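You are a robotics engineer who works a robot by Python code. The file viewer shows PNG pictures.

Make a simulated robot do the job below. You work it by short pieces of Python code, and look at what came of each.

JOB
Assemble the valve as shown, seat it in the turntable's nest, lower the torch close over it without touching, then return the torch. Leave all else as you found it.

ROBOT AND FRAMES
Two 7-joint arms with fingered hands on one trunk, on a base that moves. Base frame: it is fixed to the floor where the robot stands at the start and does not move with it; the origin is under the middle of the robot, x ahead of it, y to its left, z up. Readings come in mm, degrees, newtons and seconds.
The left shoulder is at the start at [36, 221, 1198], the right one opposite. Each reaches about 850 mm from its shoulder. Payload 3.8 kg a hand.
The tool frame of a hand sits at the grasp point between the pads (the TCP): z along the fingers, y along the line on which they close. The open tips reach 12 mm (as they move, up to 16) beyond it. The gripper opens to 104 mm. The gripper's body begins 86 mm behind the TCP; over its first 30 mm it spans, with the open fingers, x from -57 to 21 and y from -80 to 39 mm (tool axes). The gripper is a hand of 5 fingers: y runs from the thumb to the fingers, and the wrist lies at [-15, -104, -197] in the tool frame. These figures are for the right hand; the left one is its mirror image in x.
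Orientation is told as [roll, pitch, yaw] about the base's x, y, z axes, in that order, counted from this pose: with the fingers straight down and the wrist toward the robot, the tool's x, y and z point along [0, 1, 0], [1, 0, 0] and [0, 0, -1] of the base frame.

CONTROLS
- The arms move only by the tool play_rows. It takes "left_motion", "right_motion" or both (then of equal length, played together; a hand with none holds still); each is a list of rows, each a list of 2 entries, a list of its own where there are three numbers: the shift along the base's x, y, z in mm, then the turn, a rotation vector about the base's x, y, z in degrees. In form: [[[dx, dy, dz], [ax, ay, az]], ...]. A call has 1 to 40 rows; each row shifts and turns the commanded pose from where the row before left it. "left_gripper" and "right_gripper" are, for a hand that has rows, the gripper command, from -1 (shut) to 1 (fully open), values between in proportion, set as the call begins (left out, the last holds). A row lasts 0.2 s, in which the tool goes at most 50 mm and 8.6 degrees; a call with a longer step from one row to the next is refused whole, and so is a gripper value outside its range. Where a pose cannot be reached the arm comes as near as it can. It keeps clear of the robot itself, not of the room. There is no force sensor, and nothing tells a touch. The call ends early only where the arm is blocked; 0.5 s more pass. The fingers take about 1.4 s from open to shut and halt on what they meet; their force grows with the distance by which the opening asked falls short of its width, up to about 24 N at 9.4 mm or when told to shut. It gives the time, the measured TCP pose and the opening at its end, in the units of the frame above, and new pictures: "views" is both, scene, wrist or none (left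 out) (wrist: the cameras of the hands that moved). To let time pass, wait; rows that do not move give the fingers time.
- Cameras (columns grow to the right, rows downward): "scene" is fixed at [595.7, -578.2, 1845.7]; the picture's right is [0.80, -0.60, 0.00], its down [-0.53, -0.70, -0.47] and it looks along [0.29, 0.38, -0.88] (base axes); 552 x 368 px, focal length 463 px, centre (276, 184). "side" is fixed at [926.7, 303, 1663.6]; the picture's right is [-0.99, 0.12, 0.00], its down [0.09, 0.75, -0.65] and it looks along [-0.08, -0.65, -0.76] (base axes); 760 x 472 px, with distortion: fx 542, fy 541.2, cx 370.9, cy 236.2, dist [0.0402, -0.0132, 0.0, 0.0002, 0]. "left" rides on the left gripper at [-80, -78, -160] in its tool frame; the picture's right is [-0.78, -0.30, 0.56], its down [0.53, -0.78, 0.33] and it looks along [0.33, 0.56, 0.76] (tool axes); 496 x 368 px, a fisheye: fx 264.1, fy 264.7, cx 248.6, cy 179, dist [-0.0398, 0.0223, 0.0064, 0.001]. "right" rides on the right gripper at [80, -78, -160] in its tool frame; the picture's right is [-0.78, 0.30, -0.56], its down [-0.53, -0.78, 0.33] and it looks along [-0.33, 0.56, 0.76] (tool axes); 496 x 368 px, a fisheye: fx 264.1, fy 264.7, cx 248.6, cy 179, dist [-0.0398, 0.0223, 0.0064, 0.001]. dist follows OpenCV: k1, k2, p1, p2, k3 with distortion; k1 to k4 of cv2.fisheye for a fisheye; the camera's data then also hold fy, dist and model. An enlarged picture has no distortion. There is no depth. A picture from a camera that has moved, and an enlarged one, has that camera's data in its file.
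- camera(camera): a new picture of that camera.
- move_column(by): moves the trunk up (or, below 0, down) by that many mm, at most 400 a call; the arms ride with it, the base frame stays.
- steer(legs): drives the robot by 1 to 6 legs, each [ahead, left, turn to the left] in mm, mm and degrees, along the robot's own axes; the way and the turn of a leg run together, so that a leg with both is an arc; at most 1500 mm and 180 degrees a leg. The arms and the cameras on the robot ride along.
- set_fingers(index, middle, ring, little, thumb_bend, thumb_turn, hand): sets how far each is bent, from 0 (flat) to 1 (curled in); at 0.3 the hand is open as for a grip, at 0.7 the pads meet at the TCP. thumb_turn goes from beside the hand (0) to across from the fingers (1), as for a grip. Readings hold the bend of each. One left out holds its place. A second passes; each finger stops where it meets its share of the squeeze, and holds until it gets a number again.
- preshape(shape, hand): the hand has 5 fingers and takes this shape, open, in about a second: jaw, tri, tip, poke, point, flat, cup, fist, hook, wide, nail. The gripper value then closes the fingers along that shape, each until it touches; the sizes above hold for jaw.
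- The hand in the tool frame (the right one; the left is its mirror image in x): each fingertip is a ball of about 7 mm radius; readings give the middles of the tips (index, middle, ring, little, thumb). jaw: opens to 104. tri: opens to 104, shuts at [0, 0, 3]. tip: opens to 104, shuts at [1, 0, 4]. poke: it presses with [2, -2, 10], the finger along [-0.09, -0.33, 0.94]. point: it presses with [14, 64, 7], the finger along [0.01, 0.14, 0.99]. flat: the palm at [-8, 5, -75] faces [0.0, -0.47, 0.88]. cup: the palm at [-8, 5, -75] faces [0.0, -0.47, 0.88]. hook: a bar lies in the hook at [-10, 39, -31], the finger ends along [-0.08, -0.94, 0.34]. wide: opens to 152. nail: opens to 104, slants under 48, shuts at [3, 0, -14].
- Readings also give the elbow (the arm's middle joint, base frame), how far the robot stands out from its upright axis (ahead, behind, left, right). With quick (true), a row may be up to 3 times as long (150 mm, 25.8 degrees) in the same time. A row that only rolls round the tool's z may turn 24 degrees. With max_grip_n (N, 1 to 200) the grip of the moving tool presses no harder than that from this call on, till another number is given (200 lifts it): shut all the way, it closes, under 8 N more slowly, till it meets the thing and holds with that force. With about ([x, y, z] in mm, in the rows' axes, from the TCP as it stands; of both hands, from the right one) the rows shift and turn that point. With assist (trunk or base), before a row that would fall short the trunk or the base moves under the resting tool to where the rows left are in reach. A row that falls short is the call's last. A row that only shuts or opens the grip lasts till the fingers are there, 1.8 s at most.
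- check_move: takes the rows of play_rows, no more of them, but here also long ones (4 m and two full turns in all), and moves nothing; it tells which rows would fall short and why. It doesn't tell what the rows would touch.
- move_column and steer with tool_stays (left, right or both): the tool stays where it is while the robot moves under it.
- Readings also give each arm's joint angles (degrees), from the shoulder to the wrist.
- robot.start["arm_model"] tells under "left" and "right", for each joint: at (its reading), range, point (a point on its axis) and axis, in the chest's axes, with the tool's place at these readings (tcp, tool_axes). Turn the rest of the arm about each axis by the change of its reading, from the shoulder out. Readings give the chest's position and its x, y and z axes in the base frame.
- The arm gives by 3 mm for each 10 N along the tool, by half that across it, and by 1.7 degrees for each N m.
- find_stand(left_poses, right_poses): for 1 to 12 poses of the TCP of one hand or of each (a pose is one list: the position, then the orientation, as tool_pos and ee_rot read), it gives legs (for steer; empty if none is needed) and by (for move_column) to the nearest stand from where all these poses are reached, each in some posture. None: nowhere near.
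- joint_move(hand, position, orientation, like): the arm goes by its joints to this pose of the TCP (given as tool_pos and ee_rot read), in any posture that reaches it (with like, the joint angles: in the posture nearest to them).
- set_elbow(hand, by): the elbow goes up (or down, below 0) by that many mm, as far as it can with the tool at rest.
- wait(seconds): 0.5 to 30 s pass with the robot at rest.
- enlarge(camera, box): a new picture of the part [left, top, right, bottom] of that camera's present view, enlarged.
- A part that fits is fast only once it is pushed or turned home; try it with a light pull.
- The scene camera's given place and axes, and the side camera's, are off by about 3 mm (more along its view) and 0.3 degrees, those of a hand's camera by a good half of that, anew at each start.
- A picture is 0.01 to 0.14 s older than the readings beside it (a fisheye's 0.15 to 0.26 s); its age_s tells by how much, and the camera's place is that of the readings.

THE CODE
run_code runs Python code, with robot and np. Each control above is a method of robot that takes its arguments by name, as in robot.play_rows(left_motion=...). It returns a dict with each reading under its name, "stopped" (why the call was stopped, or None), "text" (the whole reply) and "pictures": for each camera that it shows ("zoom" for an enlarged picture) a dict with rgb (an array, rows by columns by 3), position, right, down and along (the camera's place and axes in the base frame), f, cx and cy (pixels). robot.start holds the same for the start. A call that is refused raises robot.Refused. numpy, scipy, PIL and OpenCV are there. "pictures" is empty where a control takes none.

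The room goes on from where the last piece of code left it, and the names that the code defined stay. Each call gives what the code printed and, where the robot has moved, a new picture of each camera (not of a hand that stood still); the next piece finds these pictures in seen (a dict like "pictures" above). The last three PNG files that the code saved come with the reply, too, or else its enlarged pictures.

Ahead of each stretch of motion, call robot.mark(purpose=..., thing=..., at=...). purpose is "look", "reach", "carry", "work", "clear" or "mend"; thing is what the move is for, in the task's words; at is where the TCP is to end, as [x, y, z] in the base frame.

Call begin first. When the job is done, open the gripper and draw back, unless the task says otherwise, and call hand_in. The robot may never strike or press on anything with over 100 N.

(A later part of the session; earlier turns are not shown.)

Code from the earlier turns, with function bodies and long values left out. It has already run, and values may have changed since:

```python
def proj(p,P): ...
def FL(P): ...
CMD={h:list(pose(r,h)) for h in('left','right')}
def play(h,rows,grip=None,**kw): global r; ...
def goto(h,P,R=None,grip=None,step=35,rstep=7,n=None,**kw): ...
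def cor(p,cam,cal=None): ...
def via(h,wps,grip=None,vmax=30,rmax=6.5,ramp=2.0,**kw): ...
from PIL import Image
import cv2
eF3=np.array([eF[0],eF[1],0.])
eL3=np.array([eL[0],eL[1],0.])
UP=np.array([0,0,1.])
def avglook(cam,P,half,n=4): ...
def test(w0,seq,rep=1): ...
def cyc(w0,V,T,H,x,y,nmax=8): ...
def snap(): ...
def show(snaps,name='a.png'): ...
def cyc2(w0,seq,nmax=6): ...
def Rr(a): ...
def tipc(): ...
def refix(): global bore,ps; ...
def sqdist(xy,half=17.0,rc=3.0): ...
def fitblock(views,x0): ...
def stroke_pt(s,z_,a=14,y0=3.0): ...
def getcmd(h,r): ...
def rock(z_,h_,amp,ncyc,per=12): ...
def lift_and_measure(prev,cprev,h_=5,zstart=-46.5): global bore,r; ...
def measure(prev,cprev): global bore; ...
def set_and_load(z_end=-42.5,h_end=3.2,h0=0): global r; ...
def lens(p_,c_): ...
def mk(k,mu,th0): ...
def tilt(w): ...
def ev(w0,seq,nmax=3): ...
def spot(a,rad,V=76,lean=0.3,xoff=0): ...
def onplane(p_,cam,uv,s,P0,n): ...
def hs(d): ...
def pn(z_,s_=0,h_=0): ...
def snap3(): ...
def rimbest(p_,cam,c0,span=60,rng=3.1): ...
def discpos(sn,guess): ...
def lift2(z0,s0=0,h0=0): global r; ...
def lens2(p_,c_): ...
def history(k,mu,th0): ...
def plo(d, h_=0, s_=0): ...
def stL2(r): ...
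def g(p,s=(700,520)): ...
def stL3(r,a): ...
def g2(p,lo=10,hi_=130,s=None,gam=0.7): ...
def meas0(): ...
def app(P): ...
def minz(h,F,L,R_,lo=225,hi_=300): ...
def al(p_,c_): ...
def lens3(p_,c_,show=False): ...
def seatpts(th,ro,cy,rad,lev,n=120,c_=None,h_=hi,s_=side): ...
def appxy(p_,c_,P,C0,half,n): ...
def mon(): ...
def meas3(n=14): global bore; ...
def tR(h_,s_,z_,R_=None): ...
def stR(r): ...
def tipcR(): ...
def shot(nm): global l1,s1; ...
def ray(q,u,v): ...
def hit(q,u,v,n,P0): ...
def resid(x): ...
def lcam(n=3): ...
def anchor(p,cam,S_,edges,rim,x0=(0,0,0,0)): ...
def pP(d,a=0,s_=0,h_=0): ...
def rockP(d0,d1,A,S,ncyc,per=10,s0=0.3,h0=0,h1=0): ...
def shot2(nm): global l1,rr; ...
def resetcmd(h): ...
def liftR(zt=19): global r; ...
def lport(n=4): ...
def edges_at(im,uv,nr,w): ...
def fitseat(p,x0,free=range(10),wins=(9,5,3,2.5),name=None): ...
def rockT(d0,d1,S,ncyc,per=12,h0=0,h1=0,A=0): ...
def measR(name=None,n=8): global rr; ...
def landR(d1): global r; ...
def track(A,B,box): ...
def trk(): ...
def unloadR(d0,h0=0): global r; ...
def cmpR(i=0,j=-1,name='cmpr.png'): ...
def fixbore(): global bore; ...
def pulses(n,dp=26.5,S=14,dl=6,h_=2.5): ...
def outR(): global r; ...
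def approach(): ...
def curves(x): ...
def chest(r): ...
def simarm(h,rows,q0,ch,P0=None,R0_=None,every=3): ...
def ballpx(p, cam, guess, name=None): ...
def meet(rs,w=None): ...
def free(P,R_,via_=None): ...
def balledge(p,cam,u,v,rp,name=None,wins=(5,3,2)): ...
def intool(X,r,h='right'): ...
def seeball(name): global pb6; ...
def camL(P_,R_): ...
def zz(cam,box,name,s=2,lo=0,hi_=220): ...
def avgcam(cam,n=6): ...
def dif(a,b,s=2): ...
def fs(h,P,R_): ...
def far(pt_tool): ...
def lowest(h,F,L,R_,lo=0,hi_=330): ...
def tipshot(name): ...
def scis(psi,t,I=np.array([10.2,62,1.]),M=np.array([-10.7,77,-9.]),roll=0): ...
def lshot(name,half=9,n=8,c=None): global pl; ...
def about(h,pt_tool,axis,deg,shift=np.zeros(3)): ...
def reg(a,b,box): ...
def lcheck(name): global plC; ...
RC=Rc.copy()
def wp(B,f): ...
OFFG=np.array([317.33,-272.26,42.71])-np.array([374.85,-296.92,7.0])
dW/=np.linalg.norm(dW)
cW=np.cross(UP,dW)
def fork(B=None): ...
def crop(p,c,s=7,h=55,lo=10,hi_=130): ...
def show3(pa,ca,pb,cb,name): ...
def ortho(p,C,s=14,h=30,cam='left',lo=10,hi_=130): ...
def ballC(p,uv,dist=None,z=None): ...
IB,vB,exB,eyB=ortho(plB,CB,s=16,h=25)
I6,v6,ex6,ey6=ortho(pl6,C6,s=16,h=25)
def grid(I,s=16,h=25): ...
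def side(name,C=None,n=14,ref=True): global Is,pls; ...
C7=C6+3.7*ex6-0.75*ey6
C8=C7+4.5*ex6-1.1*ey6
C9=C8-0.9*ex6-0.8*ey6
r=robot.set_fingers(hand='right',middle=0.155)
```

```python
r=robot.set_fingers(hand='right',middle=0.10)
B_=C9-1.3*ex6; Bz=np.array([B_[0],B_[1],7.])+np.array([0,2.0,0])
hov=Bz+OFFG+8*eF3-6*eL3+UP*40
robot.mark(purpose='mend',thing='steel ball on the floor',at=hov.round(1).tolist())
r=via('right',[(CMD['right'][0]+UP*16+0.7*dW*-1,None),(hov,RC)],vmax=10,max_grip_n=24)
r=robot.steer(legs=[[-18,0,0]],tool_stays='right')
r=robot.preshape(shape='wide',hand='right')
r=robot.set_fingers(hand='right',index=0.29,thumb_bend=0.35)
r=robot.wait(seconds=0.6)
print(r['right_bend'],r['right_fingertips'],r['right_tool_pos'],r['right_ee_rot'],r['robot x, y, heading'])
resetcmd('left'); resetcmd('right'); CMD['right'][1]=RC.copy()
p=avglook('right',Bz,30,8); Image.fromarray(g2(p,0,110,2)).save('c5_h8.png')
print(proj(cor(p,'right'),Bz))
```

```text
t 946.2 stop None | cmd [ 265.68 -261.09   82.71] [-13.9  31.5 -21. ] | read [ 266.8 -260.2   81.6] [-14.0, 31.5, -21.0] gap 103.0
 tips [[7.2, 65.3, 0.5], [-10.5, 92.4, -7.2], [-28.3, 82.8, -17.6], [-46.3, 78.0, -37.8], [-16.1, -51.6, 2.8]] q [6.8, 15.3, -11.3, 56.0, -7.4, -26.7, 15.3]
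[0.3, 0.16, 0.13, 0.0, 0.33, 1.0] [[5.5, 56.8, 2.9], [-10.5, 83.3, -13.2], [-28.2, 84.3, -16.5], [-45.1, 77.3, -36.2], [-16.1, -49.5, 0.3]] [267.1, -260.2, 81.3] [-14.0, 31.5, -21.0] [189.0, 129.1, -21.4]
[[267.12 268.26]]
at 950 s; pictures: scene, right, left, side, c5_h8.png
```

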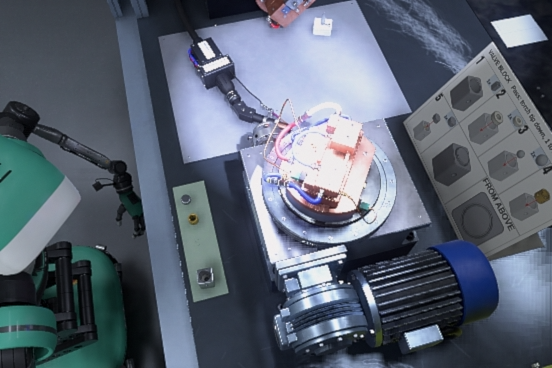

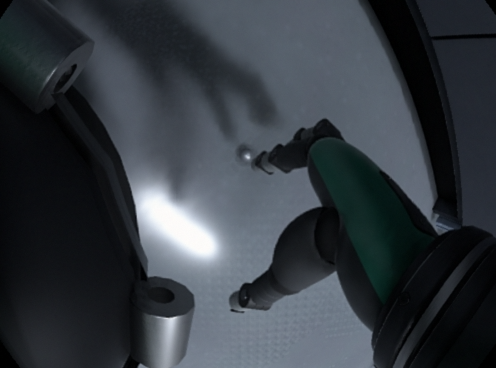

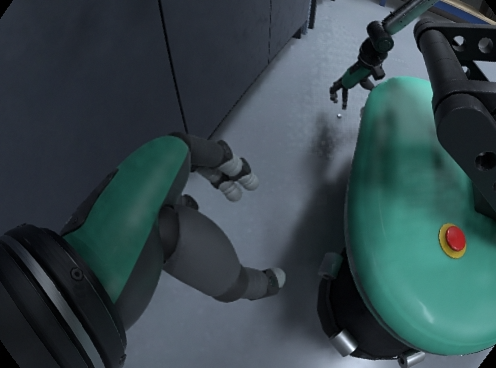

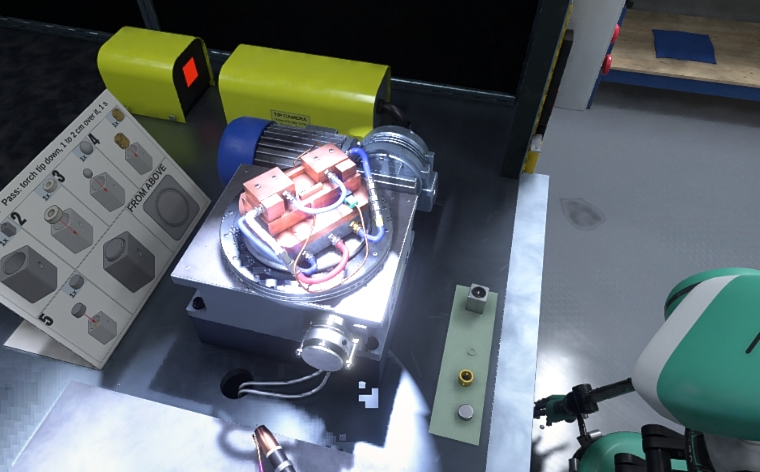

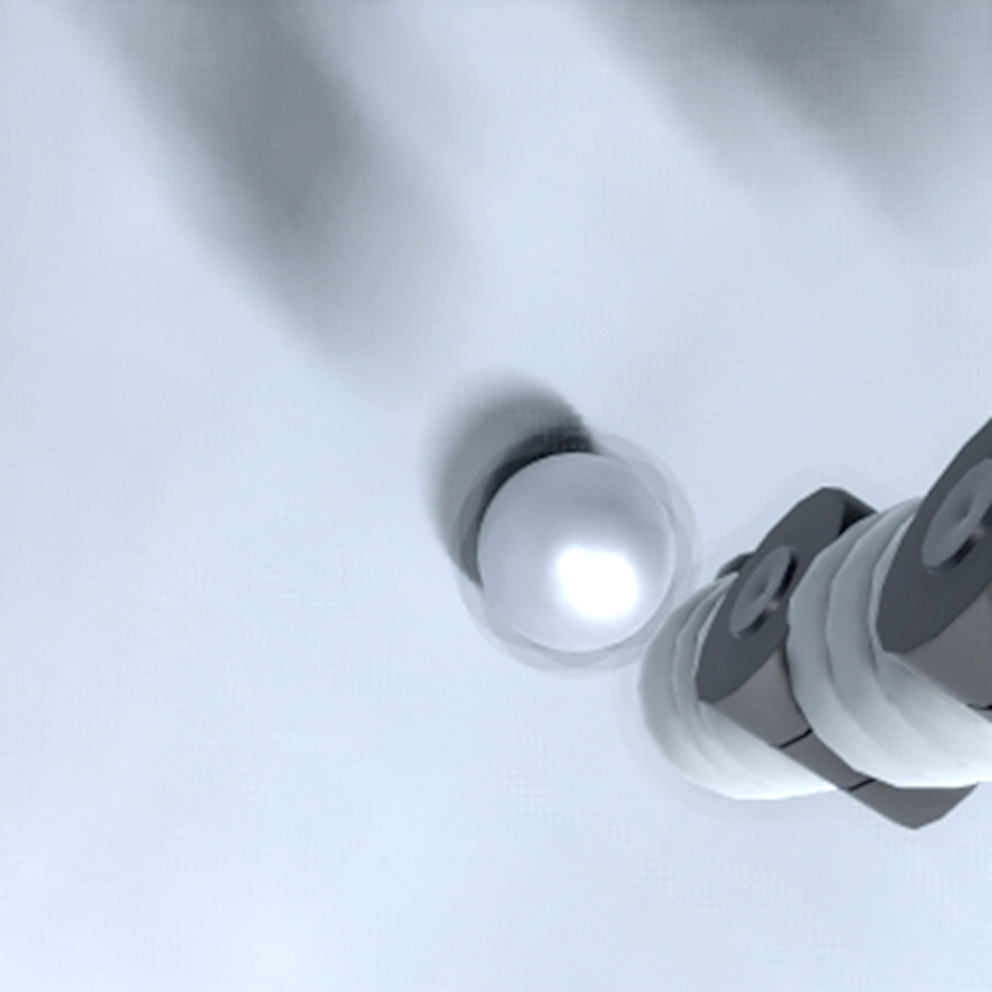

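```python
o,d,rp,D=balledge(p,'right',288,275.5,50,'c5_e2.png')
Bz=o+d*(7-o[2])/d[2]; print('plane',Bz,'size',o+d*D,rp,D,'rel',FL(Bz)-FL([189,129.1,0]))
ims=[g2(p,0,110,1)[230:430,290:496]]
for i in range(3):
    r=robot.wait(seconds=1.2); print(r['clock'],r['right_bend'],r['right_fingertips'][:2],r['right_fingertips'][4],r['right_tool_pos'])
    ims.append(g2(avglook('right',np.array([B_[0],B_[1]+2,7.]),30,3),0,110,1)[230:430,290:496])
Image.fromarray(cv2.resize(np.hstack(ims),None,fx=2.4,fy=2.4,interpolation=cv2.INTER_CUBIC)).save('c5_still.png')
```

```text
plane [ 318.12 -280.82    7.  ] size [ 318.1  -280.31    7.91] 49.62871597609989 262.6507432383734 rel [ 273.04 -331.89    7.  ]
951.6 [0.31, 0.16, 0.13, 0.0, 0.33, 1.0] [[5.5, 56.8, 2.9], [-10.5, 83.3, -13.2]] [-16.1, -49.5, 0.3] [267.1, -260.2, 81.3]
952.8 [0.31, 0.16, 0.13, 0.0, 0.33, 1.0] [[5.5, 56.8, 2.9], [-10.5, 83.3, -13.2]] [-16.1, -49.5, 0.3] [267.1, -260.2, 81.3]
954.0 [0.3, 0.16, 0.13, 0.0, 0.33, 1.0] [[5.5, 56.8, 2.9], [-10.5, 83.3, -13.2]] [-16.1, -49.5, 0.3] [267.1, -260.2, 81.3]
at 954 s; pictures: scene, side, c5_e2.png, c5_still.png
```

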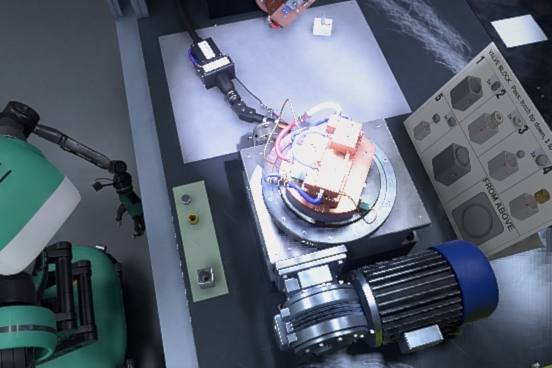

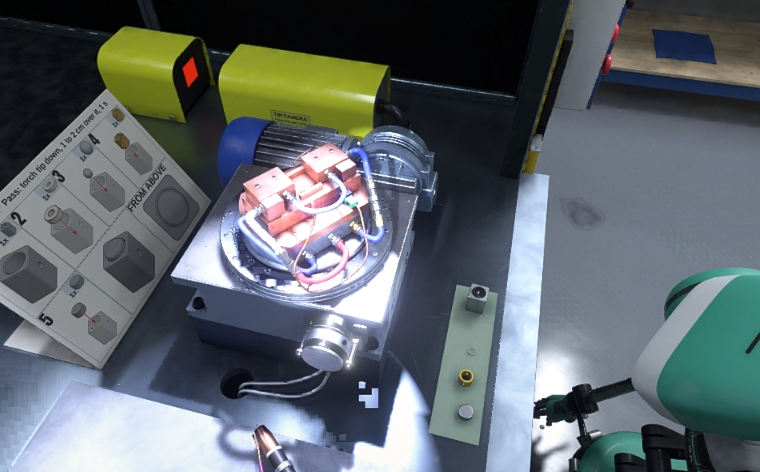

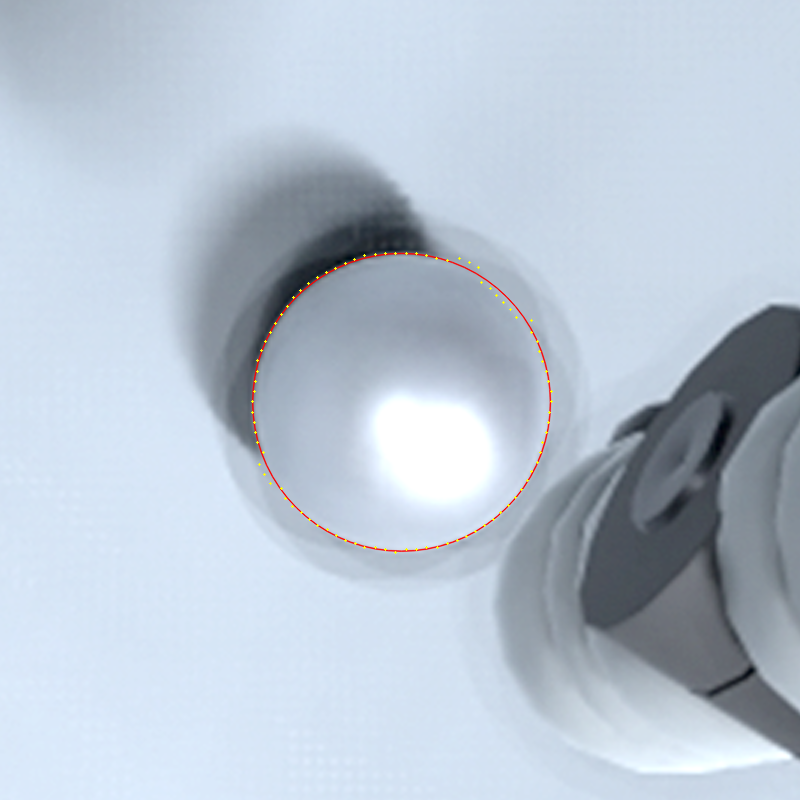

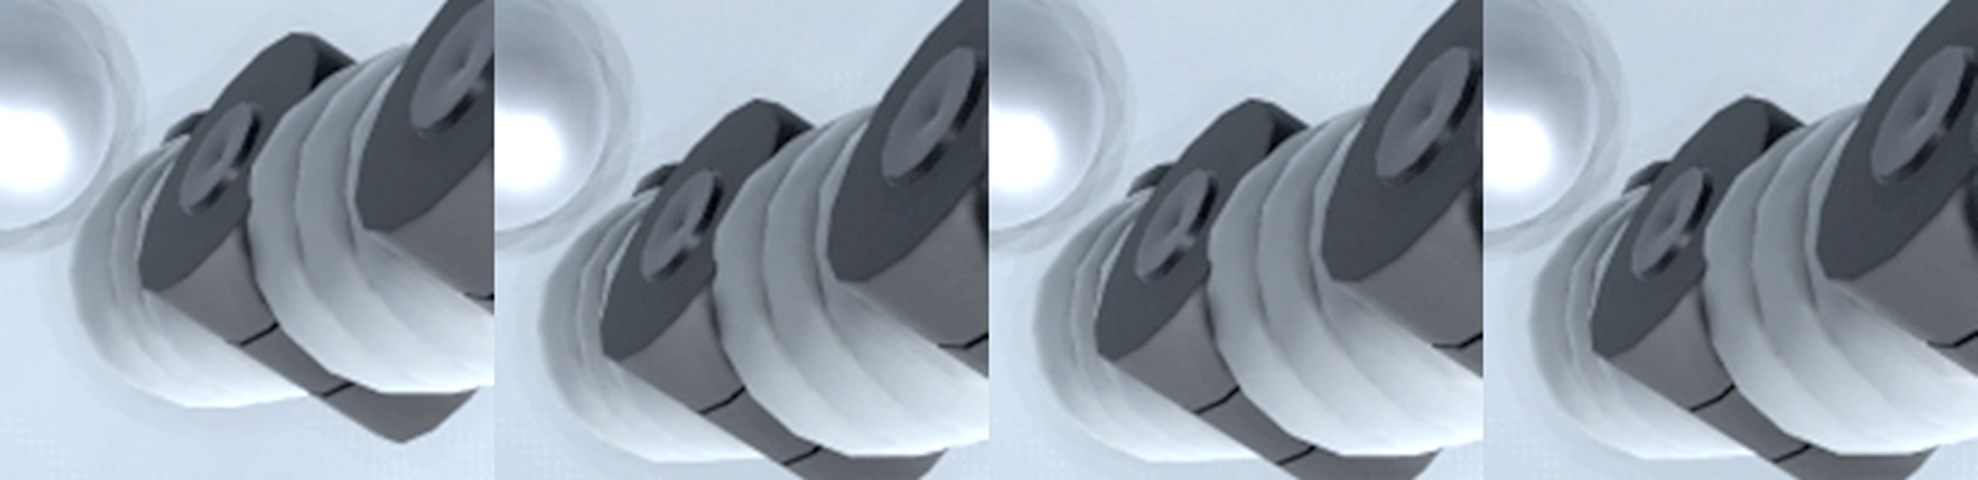

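```python
r=robot.set_fingers(hand='right',index=0.26); print(r['right_bend'],r['right_fingertips'][:2])
Ii=np.array([6.8,62.3,1.3])
Gi=Bz-14.0*eF3+7.8*eL3+UP*1.3; G=Gi-RC@Ii; print(G,Bz+OFFG)
robot.mark(purpose='reach',thing='steel ball on the floor',at=G.round(1).tolist())
r=via('right',[(G+UP*15+np.array([0.4,-1.5,0]),RC)],vmax=11,max_grip_n=14)
r=robot.wait(seconds=0.5); fork()
pls=avglook('left',Bz+UP*8,9,14); print(proj(cor(pls,'left'),Bz))
Is,v6,ex6,ey6=ortho(pls,Bz,s=16,h=25); print(FL(v6),FL(ex6),FL(ey6))
Image.fromarray(np.hstack([grid(IB),grid(Is)])).save('c5_or11.png')
```

```text
[0.27, 0.16, 0.13, 0.0, 0.33, 1.0] [[7.0, 63.3, 0.7], [-10.5, 83.3, -13.2]]
[ 257.62 -255.72   43.32] [ 260.6  -256.16   42.71]
t 956.4 stop None | cmd [ 258.02 -257.22   58.32] [-13.9  31.5 -21. ] | read [ 259.6 -257.8   58.9] [-14.0, 31.5, -21.0] gap 103.8
 tips [[7.0, 63.3, 0.7], [-10.5, 83.3, -13.2], [-28.2, 84.3, -16.5], [-45.1, 77.3, -36.2], [-17.1, -53.6, 0.8]] q [14.4, 12.9, -11.5, 42.9, -9.5, -21.2, 15.7]
index [ 310.9 -270.3   23.8] ball-tip along 12.7 cross -0.4
middle [ 330.6 -292.5   28.5] ball-tip along -16.8 cross -3.2
ring [ 329.2 -309.5   34.3] ball-tip along -29.6 cross 8.0
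TCP-G [-1.3  -1.44 16.19] along/cross 0.4 -1.9
[[244.77 269.18]]
[-0.   -0.79 -0.61] [-1.  0.  0.] [ 0.    0.61 -0.79]
at 957 s; pictures: scene, right, side, c5_or11.png
```

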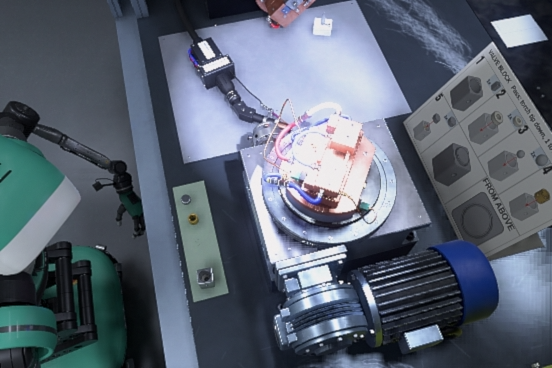

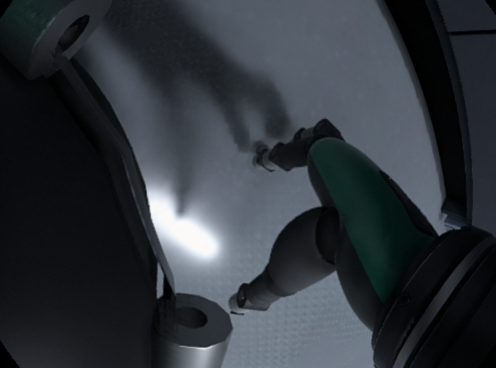

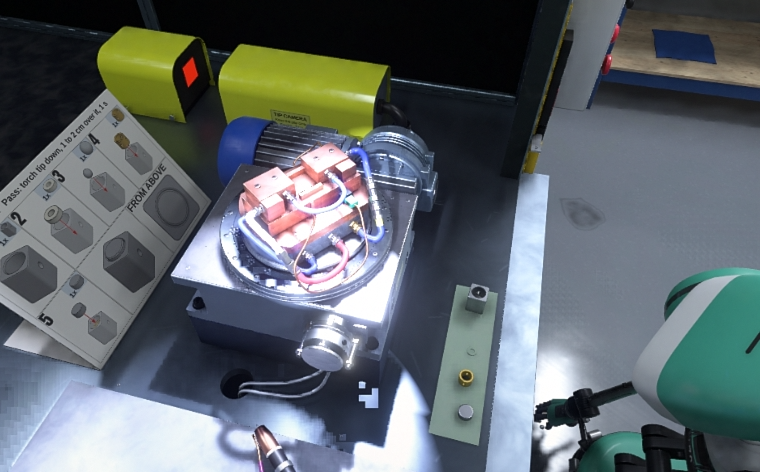

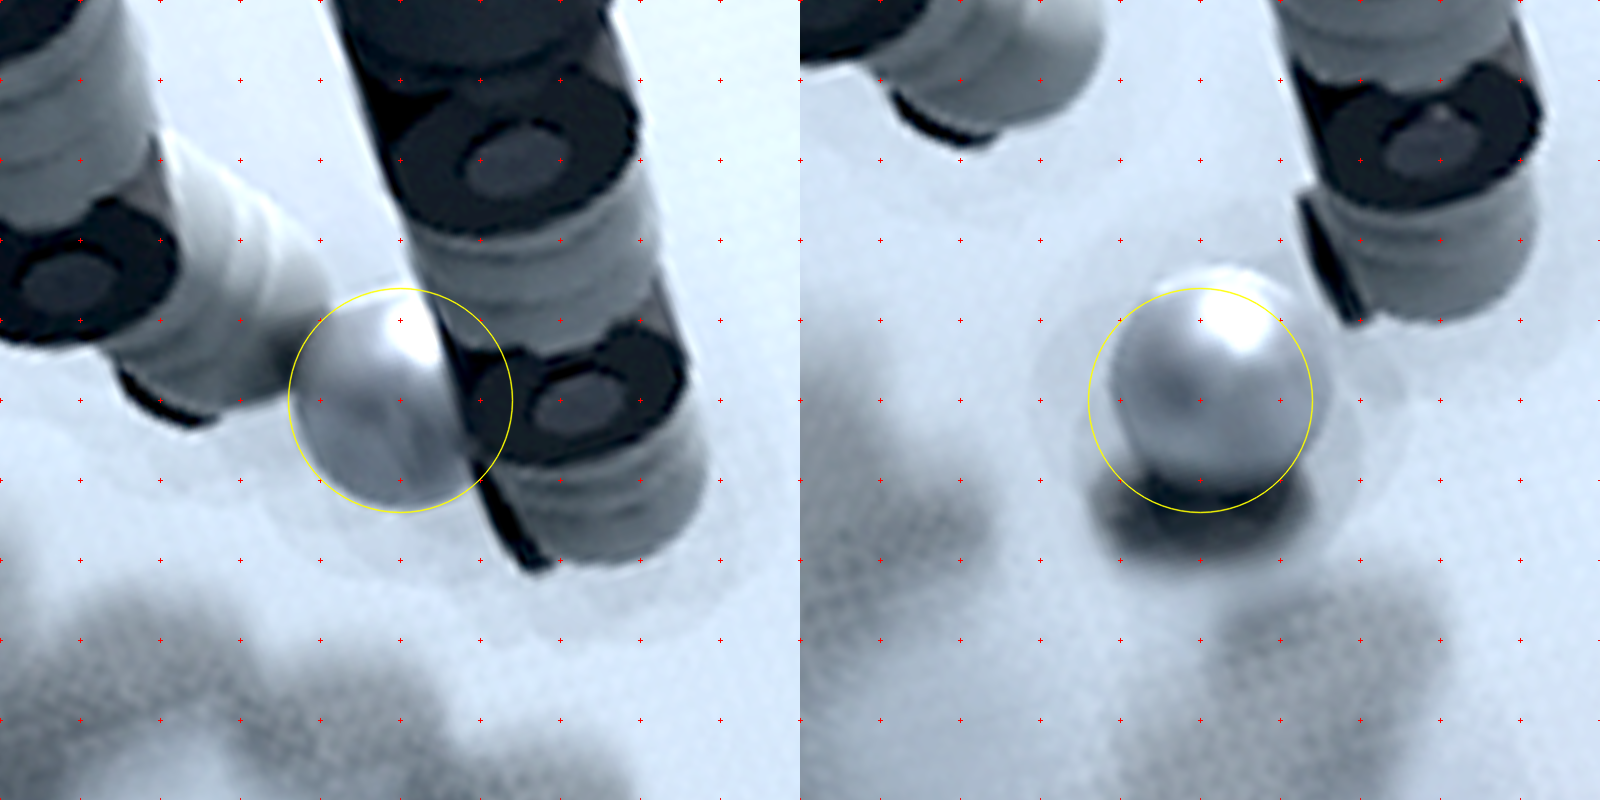

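```python
pr=avglook('right',Bz,20,10)
Ir,vr,exr,eyr=ortho(pr,Bz,s=20,h=20,cam='right',lo=0,hi_=110); print(FL(vr),FL(exr),FL(eyr),np.linalg.norm(Bz-cor(pr,'right')['position']))
Image.fromarray(grid(Ir,20,20)).save('c5_orr1.png')
```

```text
[ 0.25 -0.47 -0.85] [-0.88 -0.47  0.  ] [-0.4   0.75 -0.53] 245.67170155067117
at 957 s; pictures: c5_orr1.png
```

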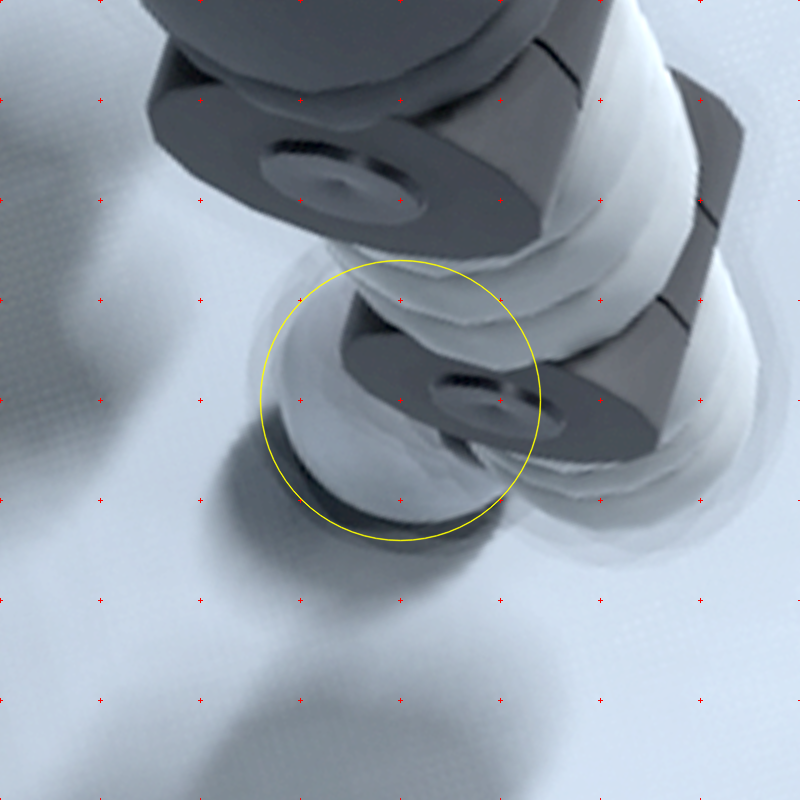

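```python
d_=1.7*eL3-0.6*eF3
r=play('right',[[(d_*0.6-UP*3).tolist(),[0,0,0]],[(d_*0.4-UP*5).tolist(),[0,0,0]],[(-UP*4).tolist(),[0,0,0]],[(-UP*2.2).tolist(),[0,0,0]],[(-UP*0.9).tolist(),[0,0,0]]])
r=robot.wait(seconds=0.5); fork()
CL=Bz+1.2*ex6-1.4*ey6; CR=Bz+1.05*exr-0.85*eyr
def both(name,CL_=None,CR_=None):
    global pls,pr,Is,Ir
    pls=avglook('left',Bz+UP*8,9,14); Is,_,_,_=ortho(pls,CL if CL_ is None else CL_,s=16,h=25)
    pr=avglook('right',Bz,20,8); Ir,a,b,c=ortho(pr,CR if CR_ is None else CR_,s=16,h=25,cam='right',lo=0,hi_=110); print('right axes',FL(b),FL(c),np.linalg.norm(CR-cor(pr,'right')['position']))
    Image.fromarray(np.hstack([grid(Is),grid(Ir)])).save(name)
both('c5_b1.png')
```

```text
t 958.4 stop None | cmd [ 258.1  -255.42   43.22] [-13.9  31.5 -21. ] | read [ 258.3 -255.3   44.1] [-14.0, 31.5, -21.0] gap 103.3
 tips [[7.0, 63.3, 0.7], [-10.5, 83.3, -13.2], [-28.2, 84.3, -16.5], [-45.1, 77.3, -36.2], [-16.4, -52.1, 0.4]] q [20.5, 10.4, -10.2, 30.7, -14.7, -15.4, 18.2]
index [ 310.  -268.3    9.1] ball-tip along 14.9 cross -0.8
middle [ 329.7 -290.5   13.8] ball-tip along -14.6 cross -3.6
ring [ 328.3 -307.5   19.6] ball-tip along -27.5 cross 7.5
TCP-G [-2.2   0.56  1.49] along/cross -1.75 -1.45
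right axes [-0.89 -0.46  0.  ] [-0.37  0.73 -0.57] 234.55777309606907
at 959 s; pictures: scene, right, side, c5_b1.png
```

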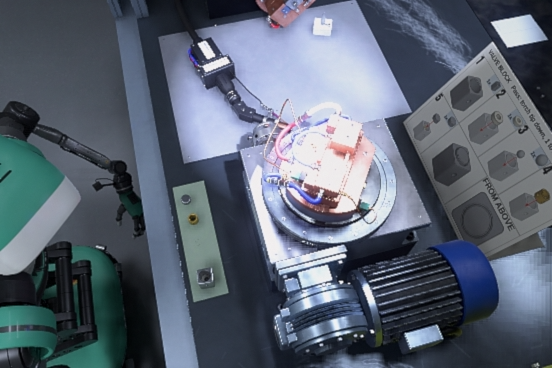

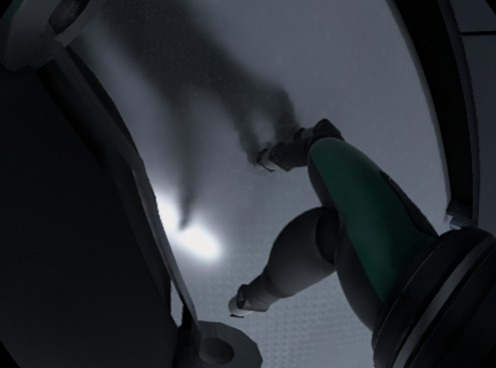

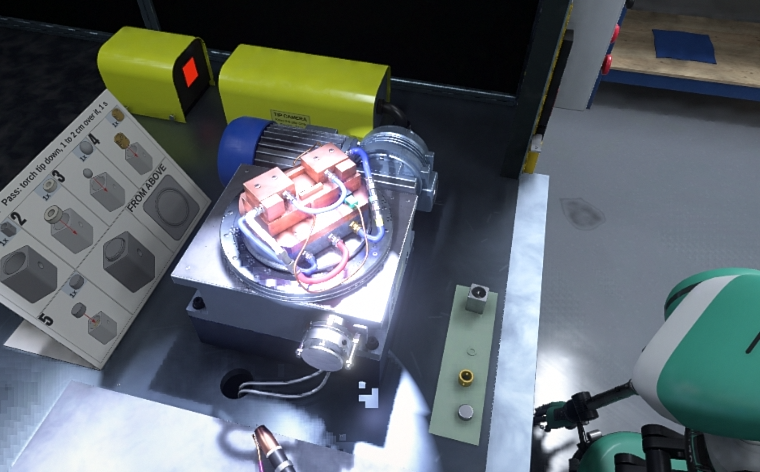

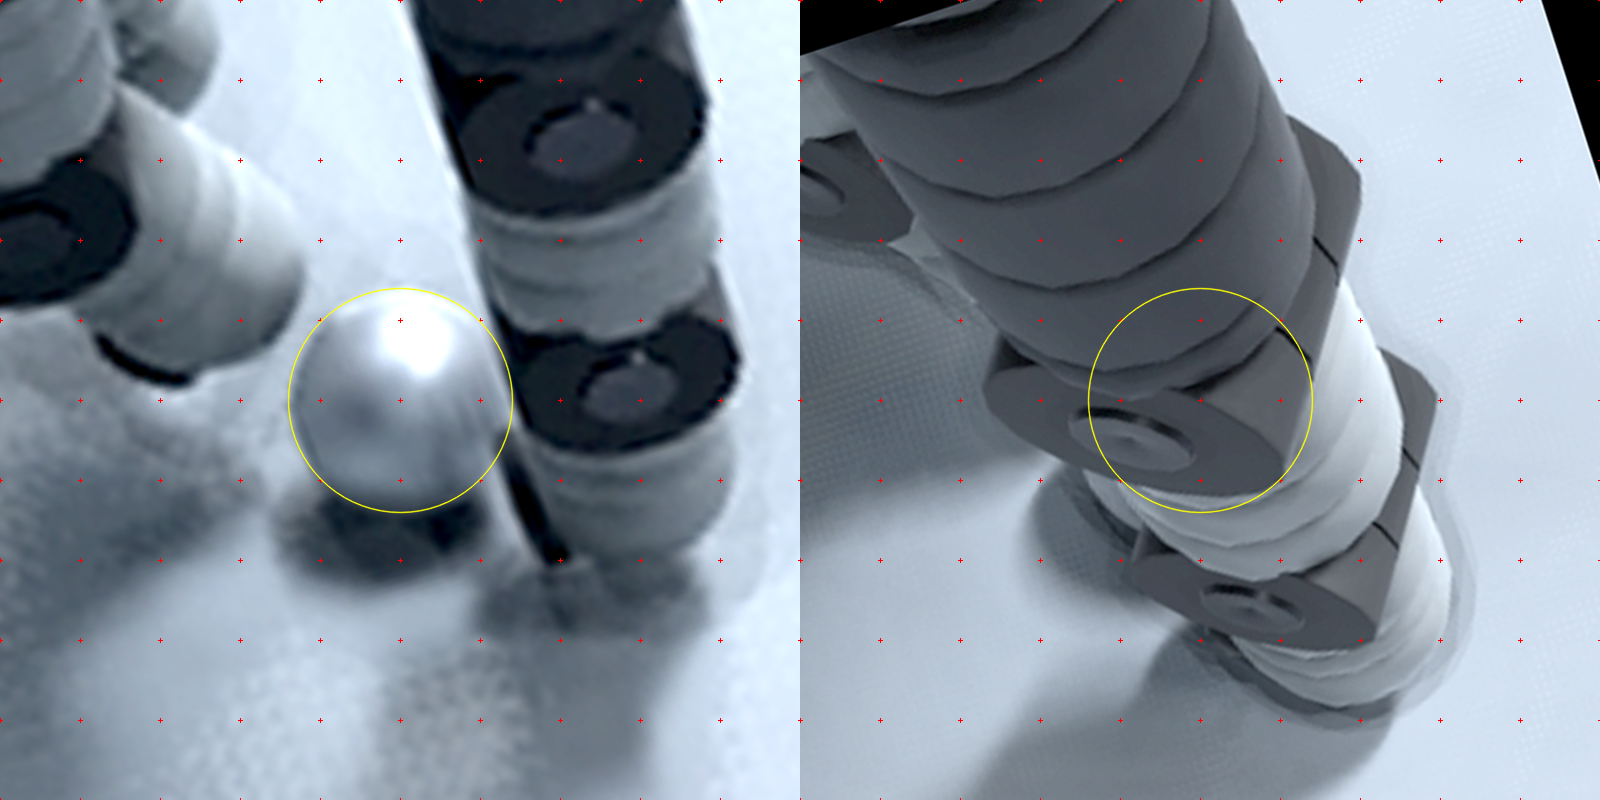

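```python
Pn,Rn=about('right',np.array([7.0,62.3,1.0]),cW,3.0,shift=0.9*eF3+0.1*eL3)
r=goto('right',Pn,Rn,n=3); r=robot.wait(seconds=0.5); fork()
both('c5_b2.png')
```

```text
t 960.0 stop None | cmd [ 260.08 -257.18   45.26] [-11.94  34.01 -19.94] | read [ 259.8 -257.4   45.9] [-11.9, 33.9, -19.9] gap 102.6
 tips [[7.0, 63.3, 0.7], [-10.5, 83.3, -13.2], [-28.2, 84.3, -16.5], [-45.1, 77.3, -36.2], [-15.3, -52.2, 0.8]] q [22.2, 12.3, -14.8, 30.1, -1.9, -17.6, 10.1]
index [ 310.5 -268.4    8.7] ball-tip along 14.6 cross -1.2
middle [ 330.3 -290.7   11.9] ball-tip along -15.1 cross -4.0
ring [ 329.  -307.9   17. ] ball-tip along -28.3 cross 7.3
TCP-G [-0.7  -1.04  3.09] along/cross 0.43 -1.18
right axes [-0.91 -0.41  0.  ] [-0.34  0.77 -0.54] 233.38796682604413
at 960 s; pictures: scene, side, c5_b2.png
```

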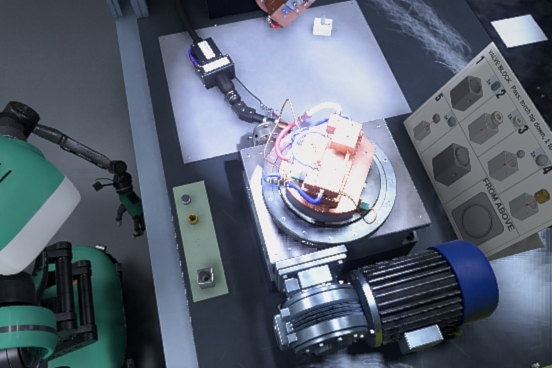

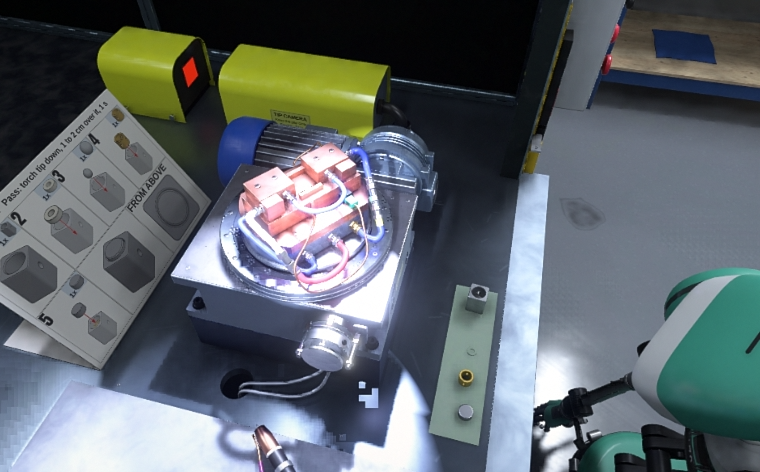

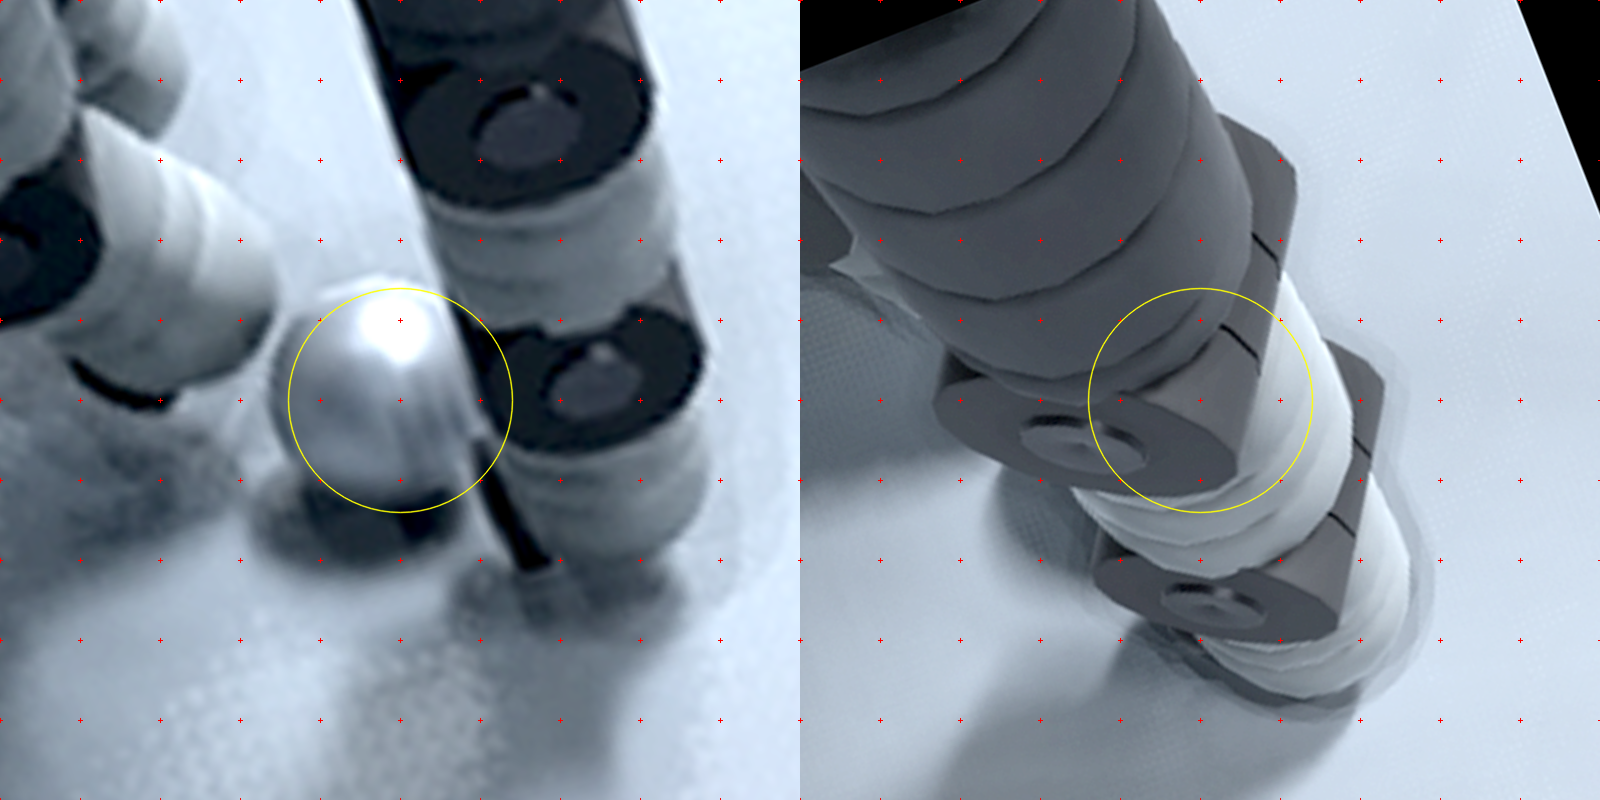

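```python
CL=CL-1.2*ex6-0.8*ey6
r=play('right',[[(-0.9*eL3).tolist(),[0,0,0]]]); r=robot.wait(seconds=0.5)
both('c5_b3.png')
```

```text
t 961.2 stop None | cmd [ 259.74 -258.01   45.26] [-11.94  34.01 -19.94] | read [ 258.9 -258.3   43.9] [-11.9, 34.0, -19.8] gap 103.1
 tips [[7.0, 63.3, 0.7], [-10.5, 83.3, -13.2], [-28.2, 84.3, -16.5], [-45.1, 77.3, -36.2], [-16.9, -53.3, 1.6]] q [22.4, 12.3, -14.9, 29.7, -1.6, -17.3, 10.0]
right axes [-0.91 -0.42  0.  ] [-0.35  0.77 -0.54] 232.00165314870125
at 962 s; pictures: scene, side, c5_b3.png
```

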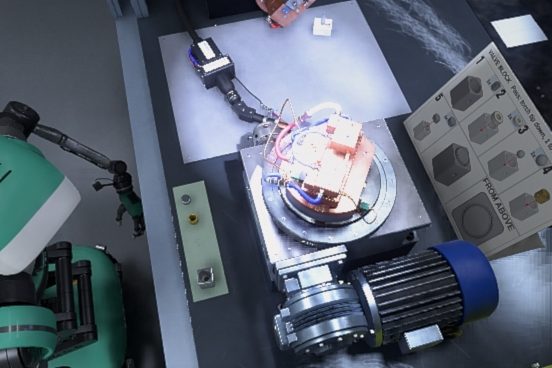

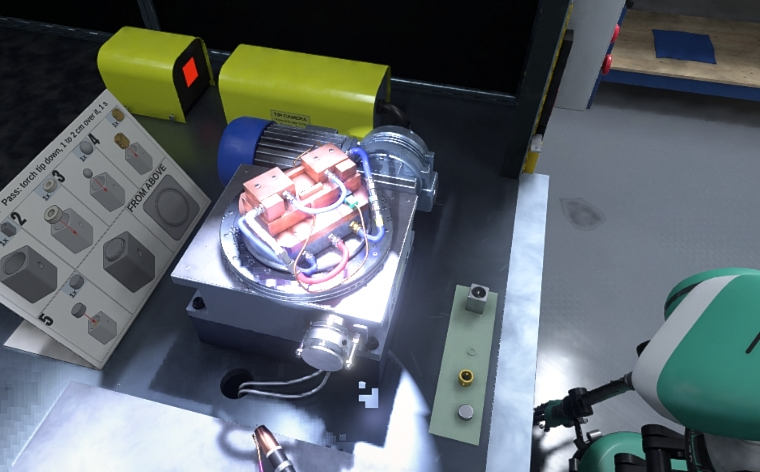

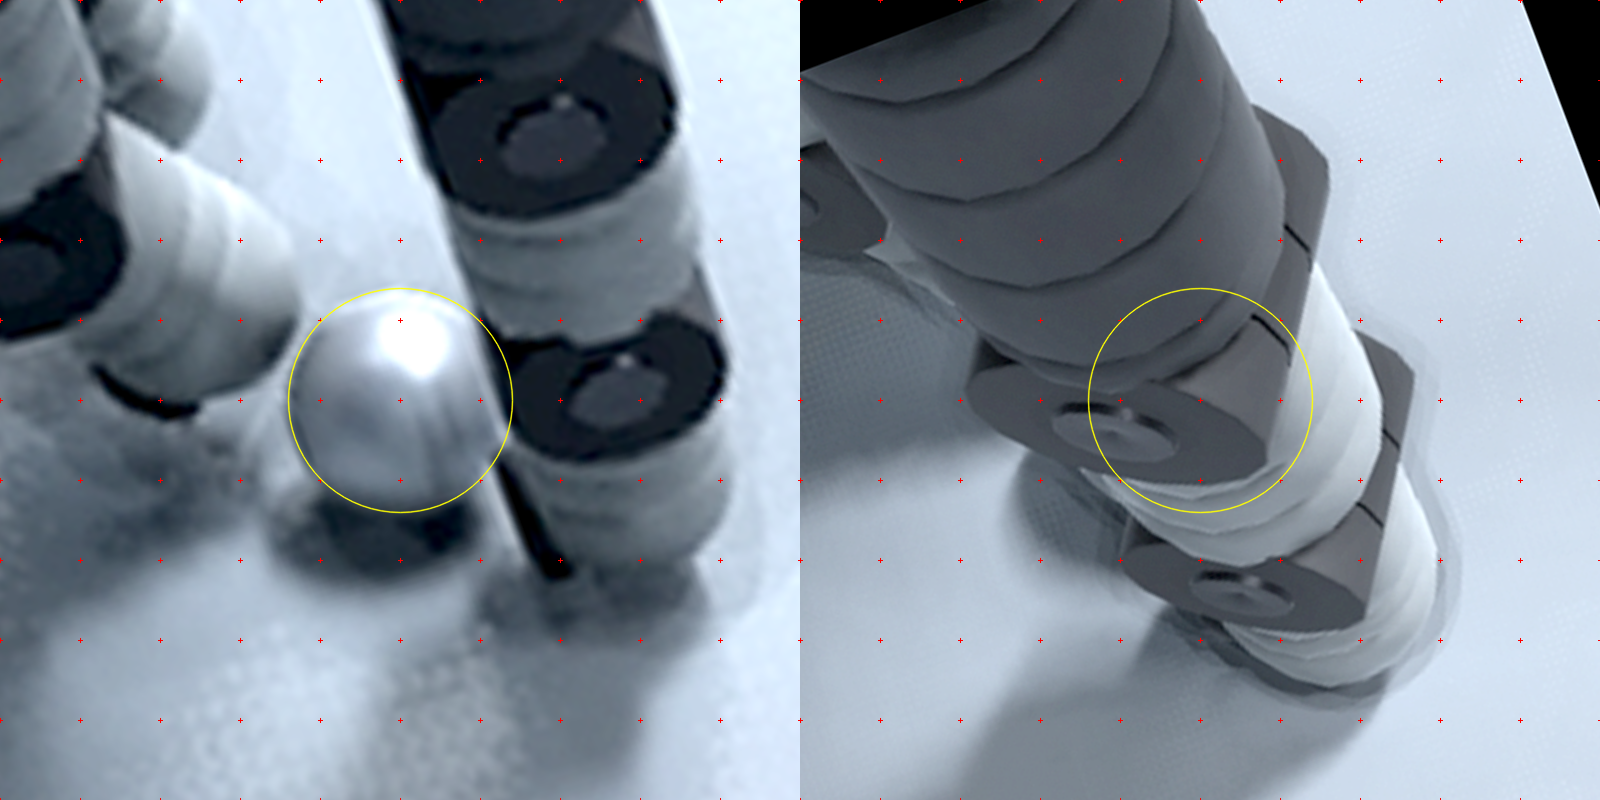

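```python
r=robot.set_fingers(hand='right',middle=0.32); print(r['right_bend'],r['right_fingertips'][:2],r['right_tool_pos'],r['right_ee_rot'])
r=robot.wait(seconds=0.6); print(r['right_bend'],r['right_fingertips'][:2],r['right_tool_pos'],r['right_ee_rot'])
both('c5_b4.png')
```

```text
[0.27, 0.19, 0.13, 0.0, 0.33, 1.0] [[6.4, 62.1, 1.8], [-11.8, 79.6, -5.3]] [261.8, -258.9, 47.3] [-12.0, 33.4, -19.8]
[0.27, 0.18, 0.13, 0.0, 0.33, 1.0] [[5.5, 62.9, -0.1], [-12.3, 79.2, -6.1]] [261.4, -258.6, 47.3] [-11.8, 33.3, -19.7]
right axes [-0.91 -0.42  0.  ] [-0.35  0.77 -0.54] 233.71539175897848
at 964 s; pictures: scene, side, c5_b4.png
```

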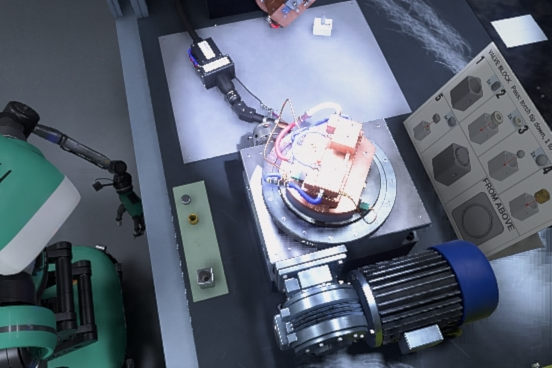

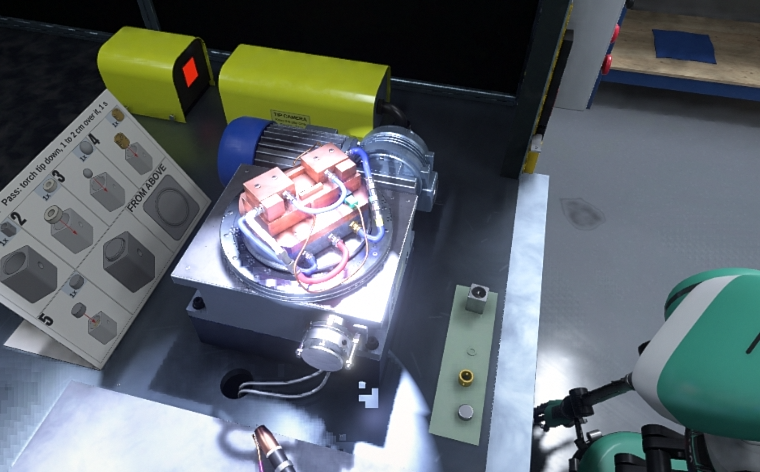

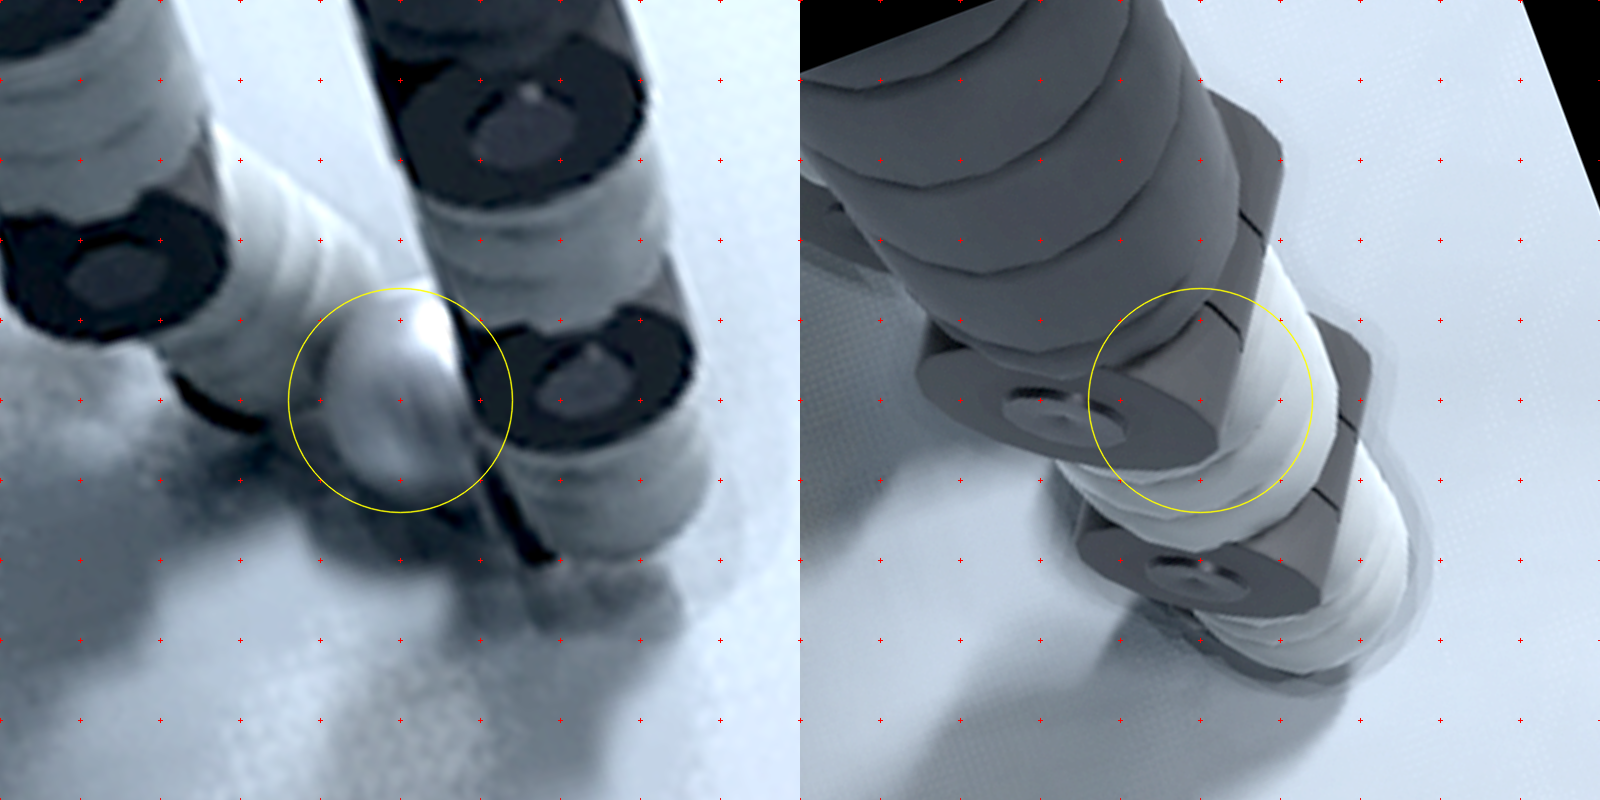

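```python
robot.mark(purpose='carry',thing='steel ball',at=(CMD['right'][0]+UP*10).round(1).tolist())
r=play('right',[[(UP*s).tolist(),[0,0,0]] for s in (0.7,1.3,2,2.5,2,1.5)])
r=robot.wait(seconds=0.6); print(r['right_bend'],r['right_fingertips'][:2],r['right_tool_pos'],r['right_ee_rot'])
CL2=CL+2.1*ex6-0.8*ey6+UP*8.5
both('c5_b5.png',CL2,CR+UP*8.5)
```

```text
t 965.5 stop None | cmd [ 259.74 -258.01   55.26] [-11.94  34.01 -19.94] | read [ 259.9 -258.9   57. ] [-11.9, 34.0, -20.0] gap 105.1
 tips [[6.5, 64.0, 0.7], [-13.1, 80.5, -5.3], [-28.2, 84.3, -16.5], [-45.1, 77.3, -36.2], [-17.3, -54.6, -0.4]] q [17.4, 14.1, -14.5, 39.4, -0.6, -21.9, 9.9]
[0.26, 0.18, 0.13, 0.0, 0.33, 1.0] [[6.5, 64.0, 0.7], [-13.1, 80.5, -5.3]] [259.9, -258.9, 56.9] [-11.9, 34.0, -20.0]
right axes [-0.91 -0.42  0.  ] [-0.36  0.77 -0.53] 240.90557775750977
at 966 s; pictures: scene, right, side, c5_b5.png
```

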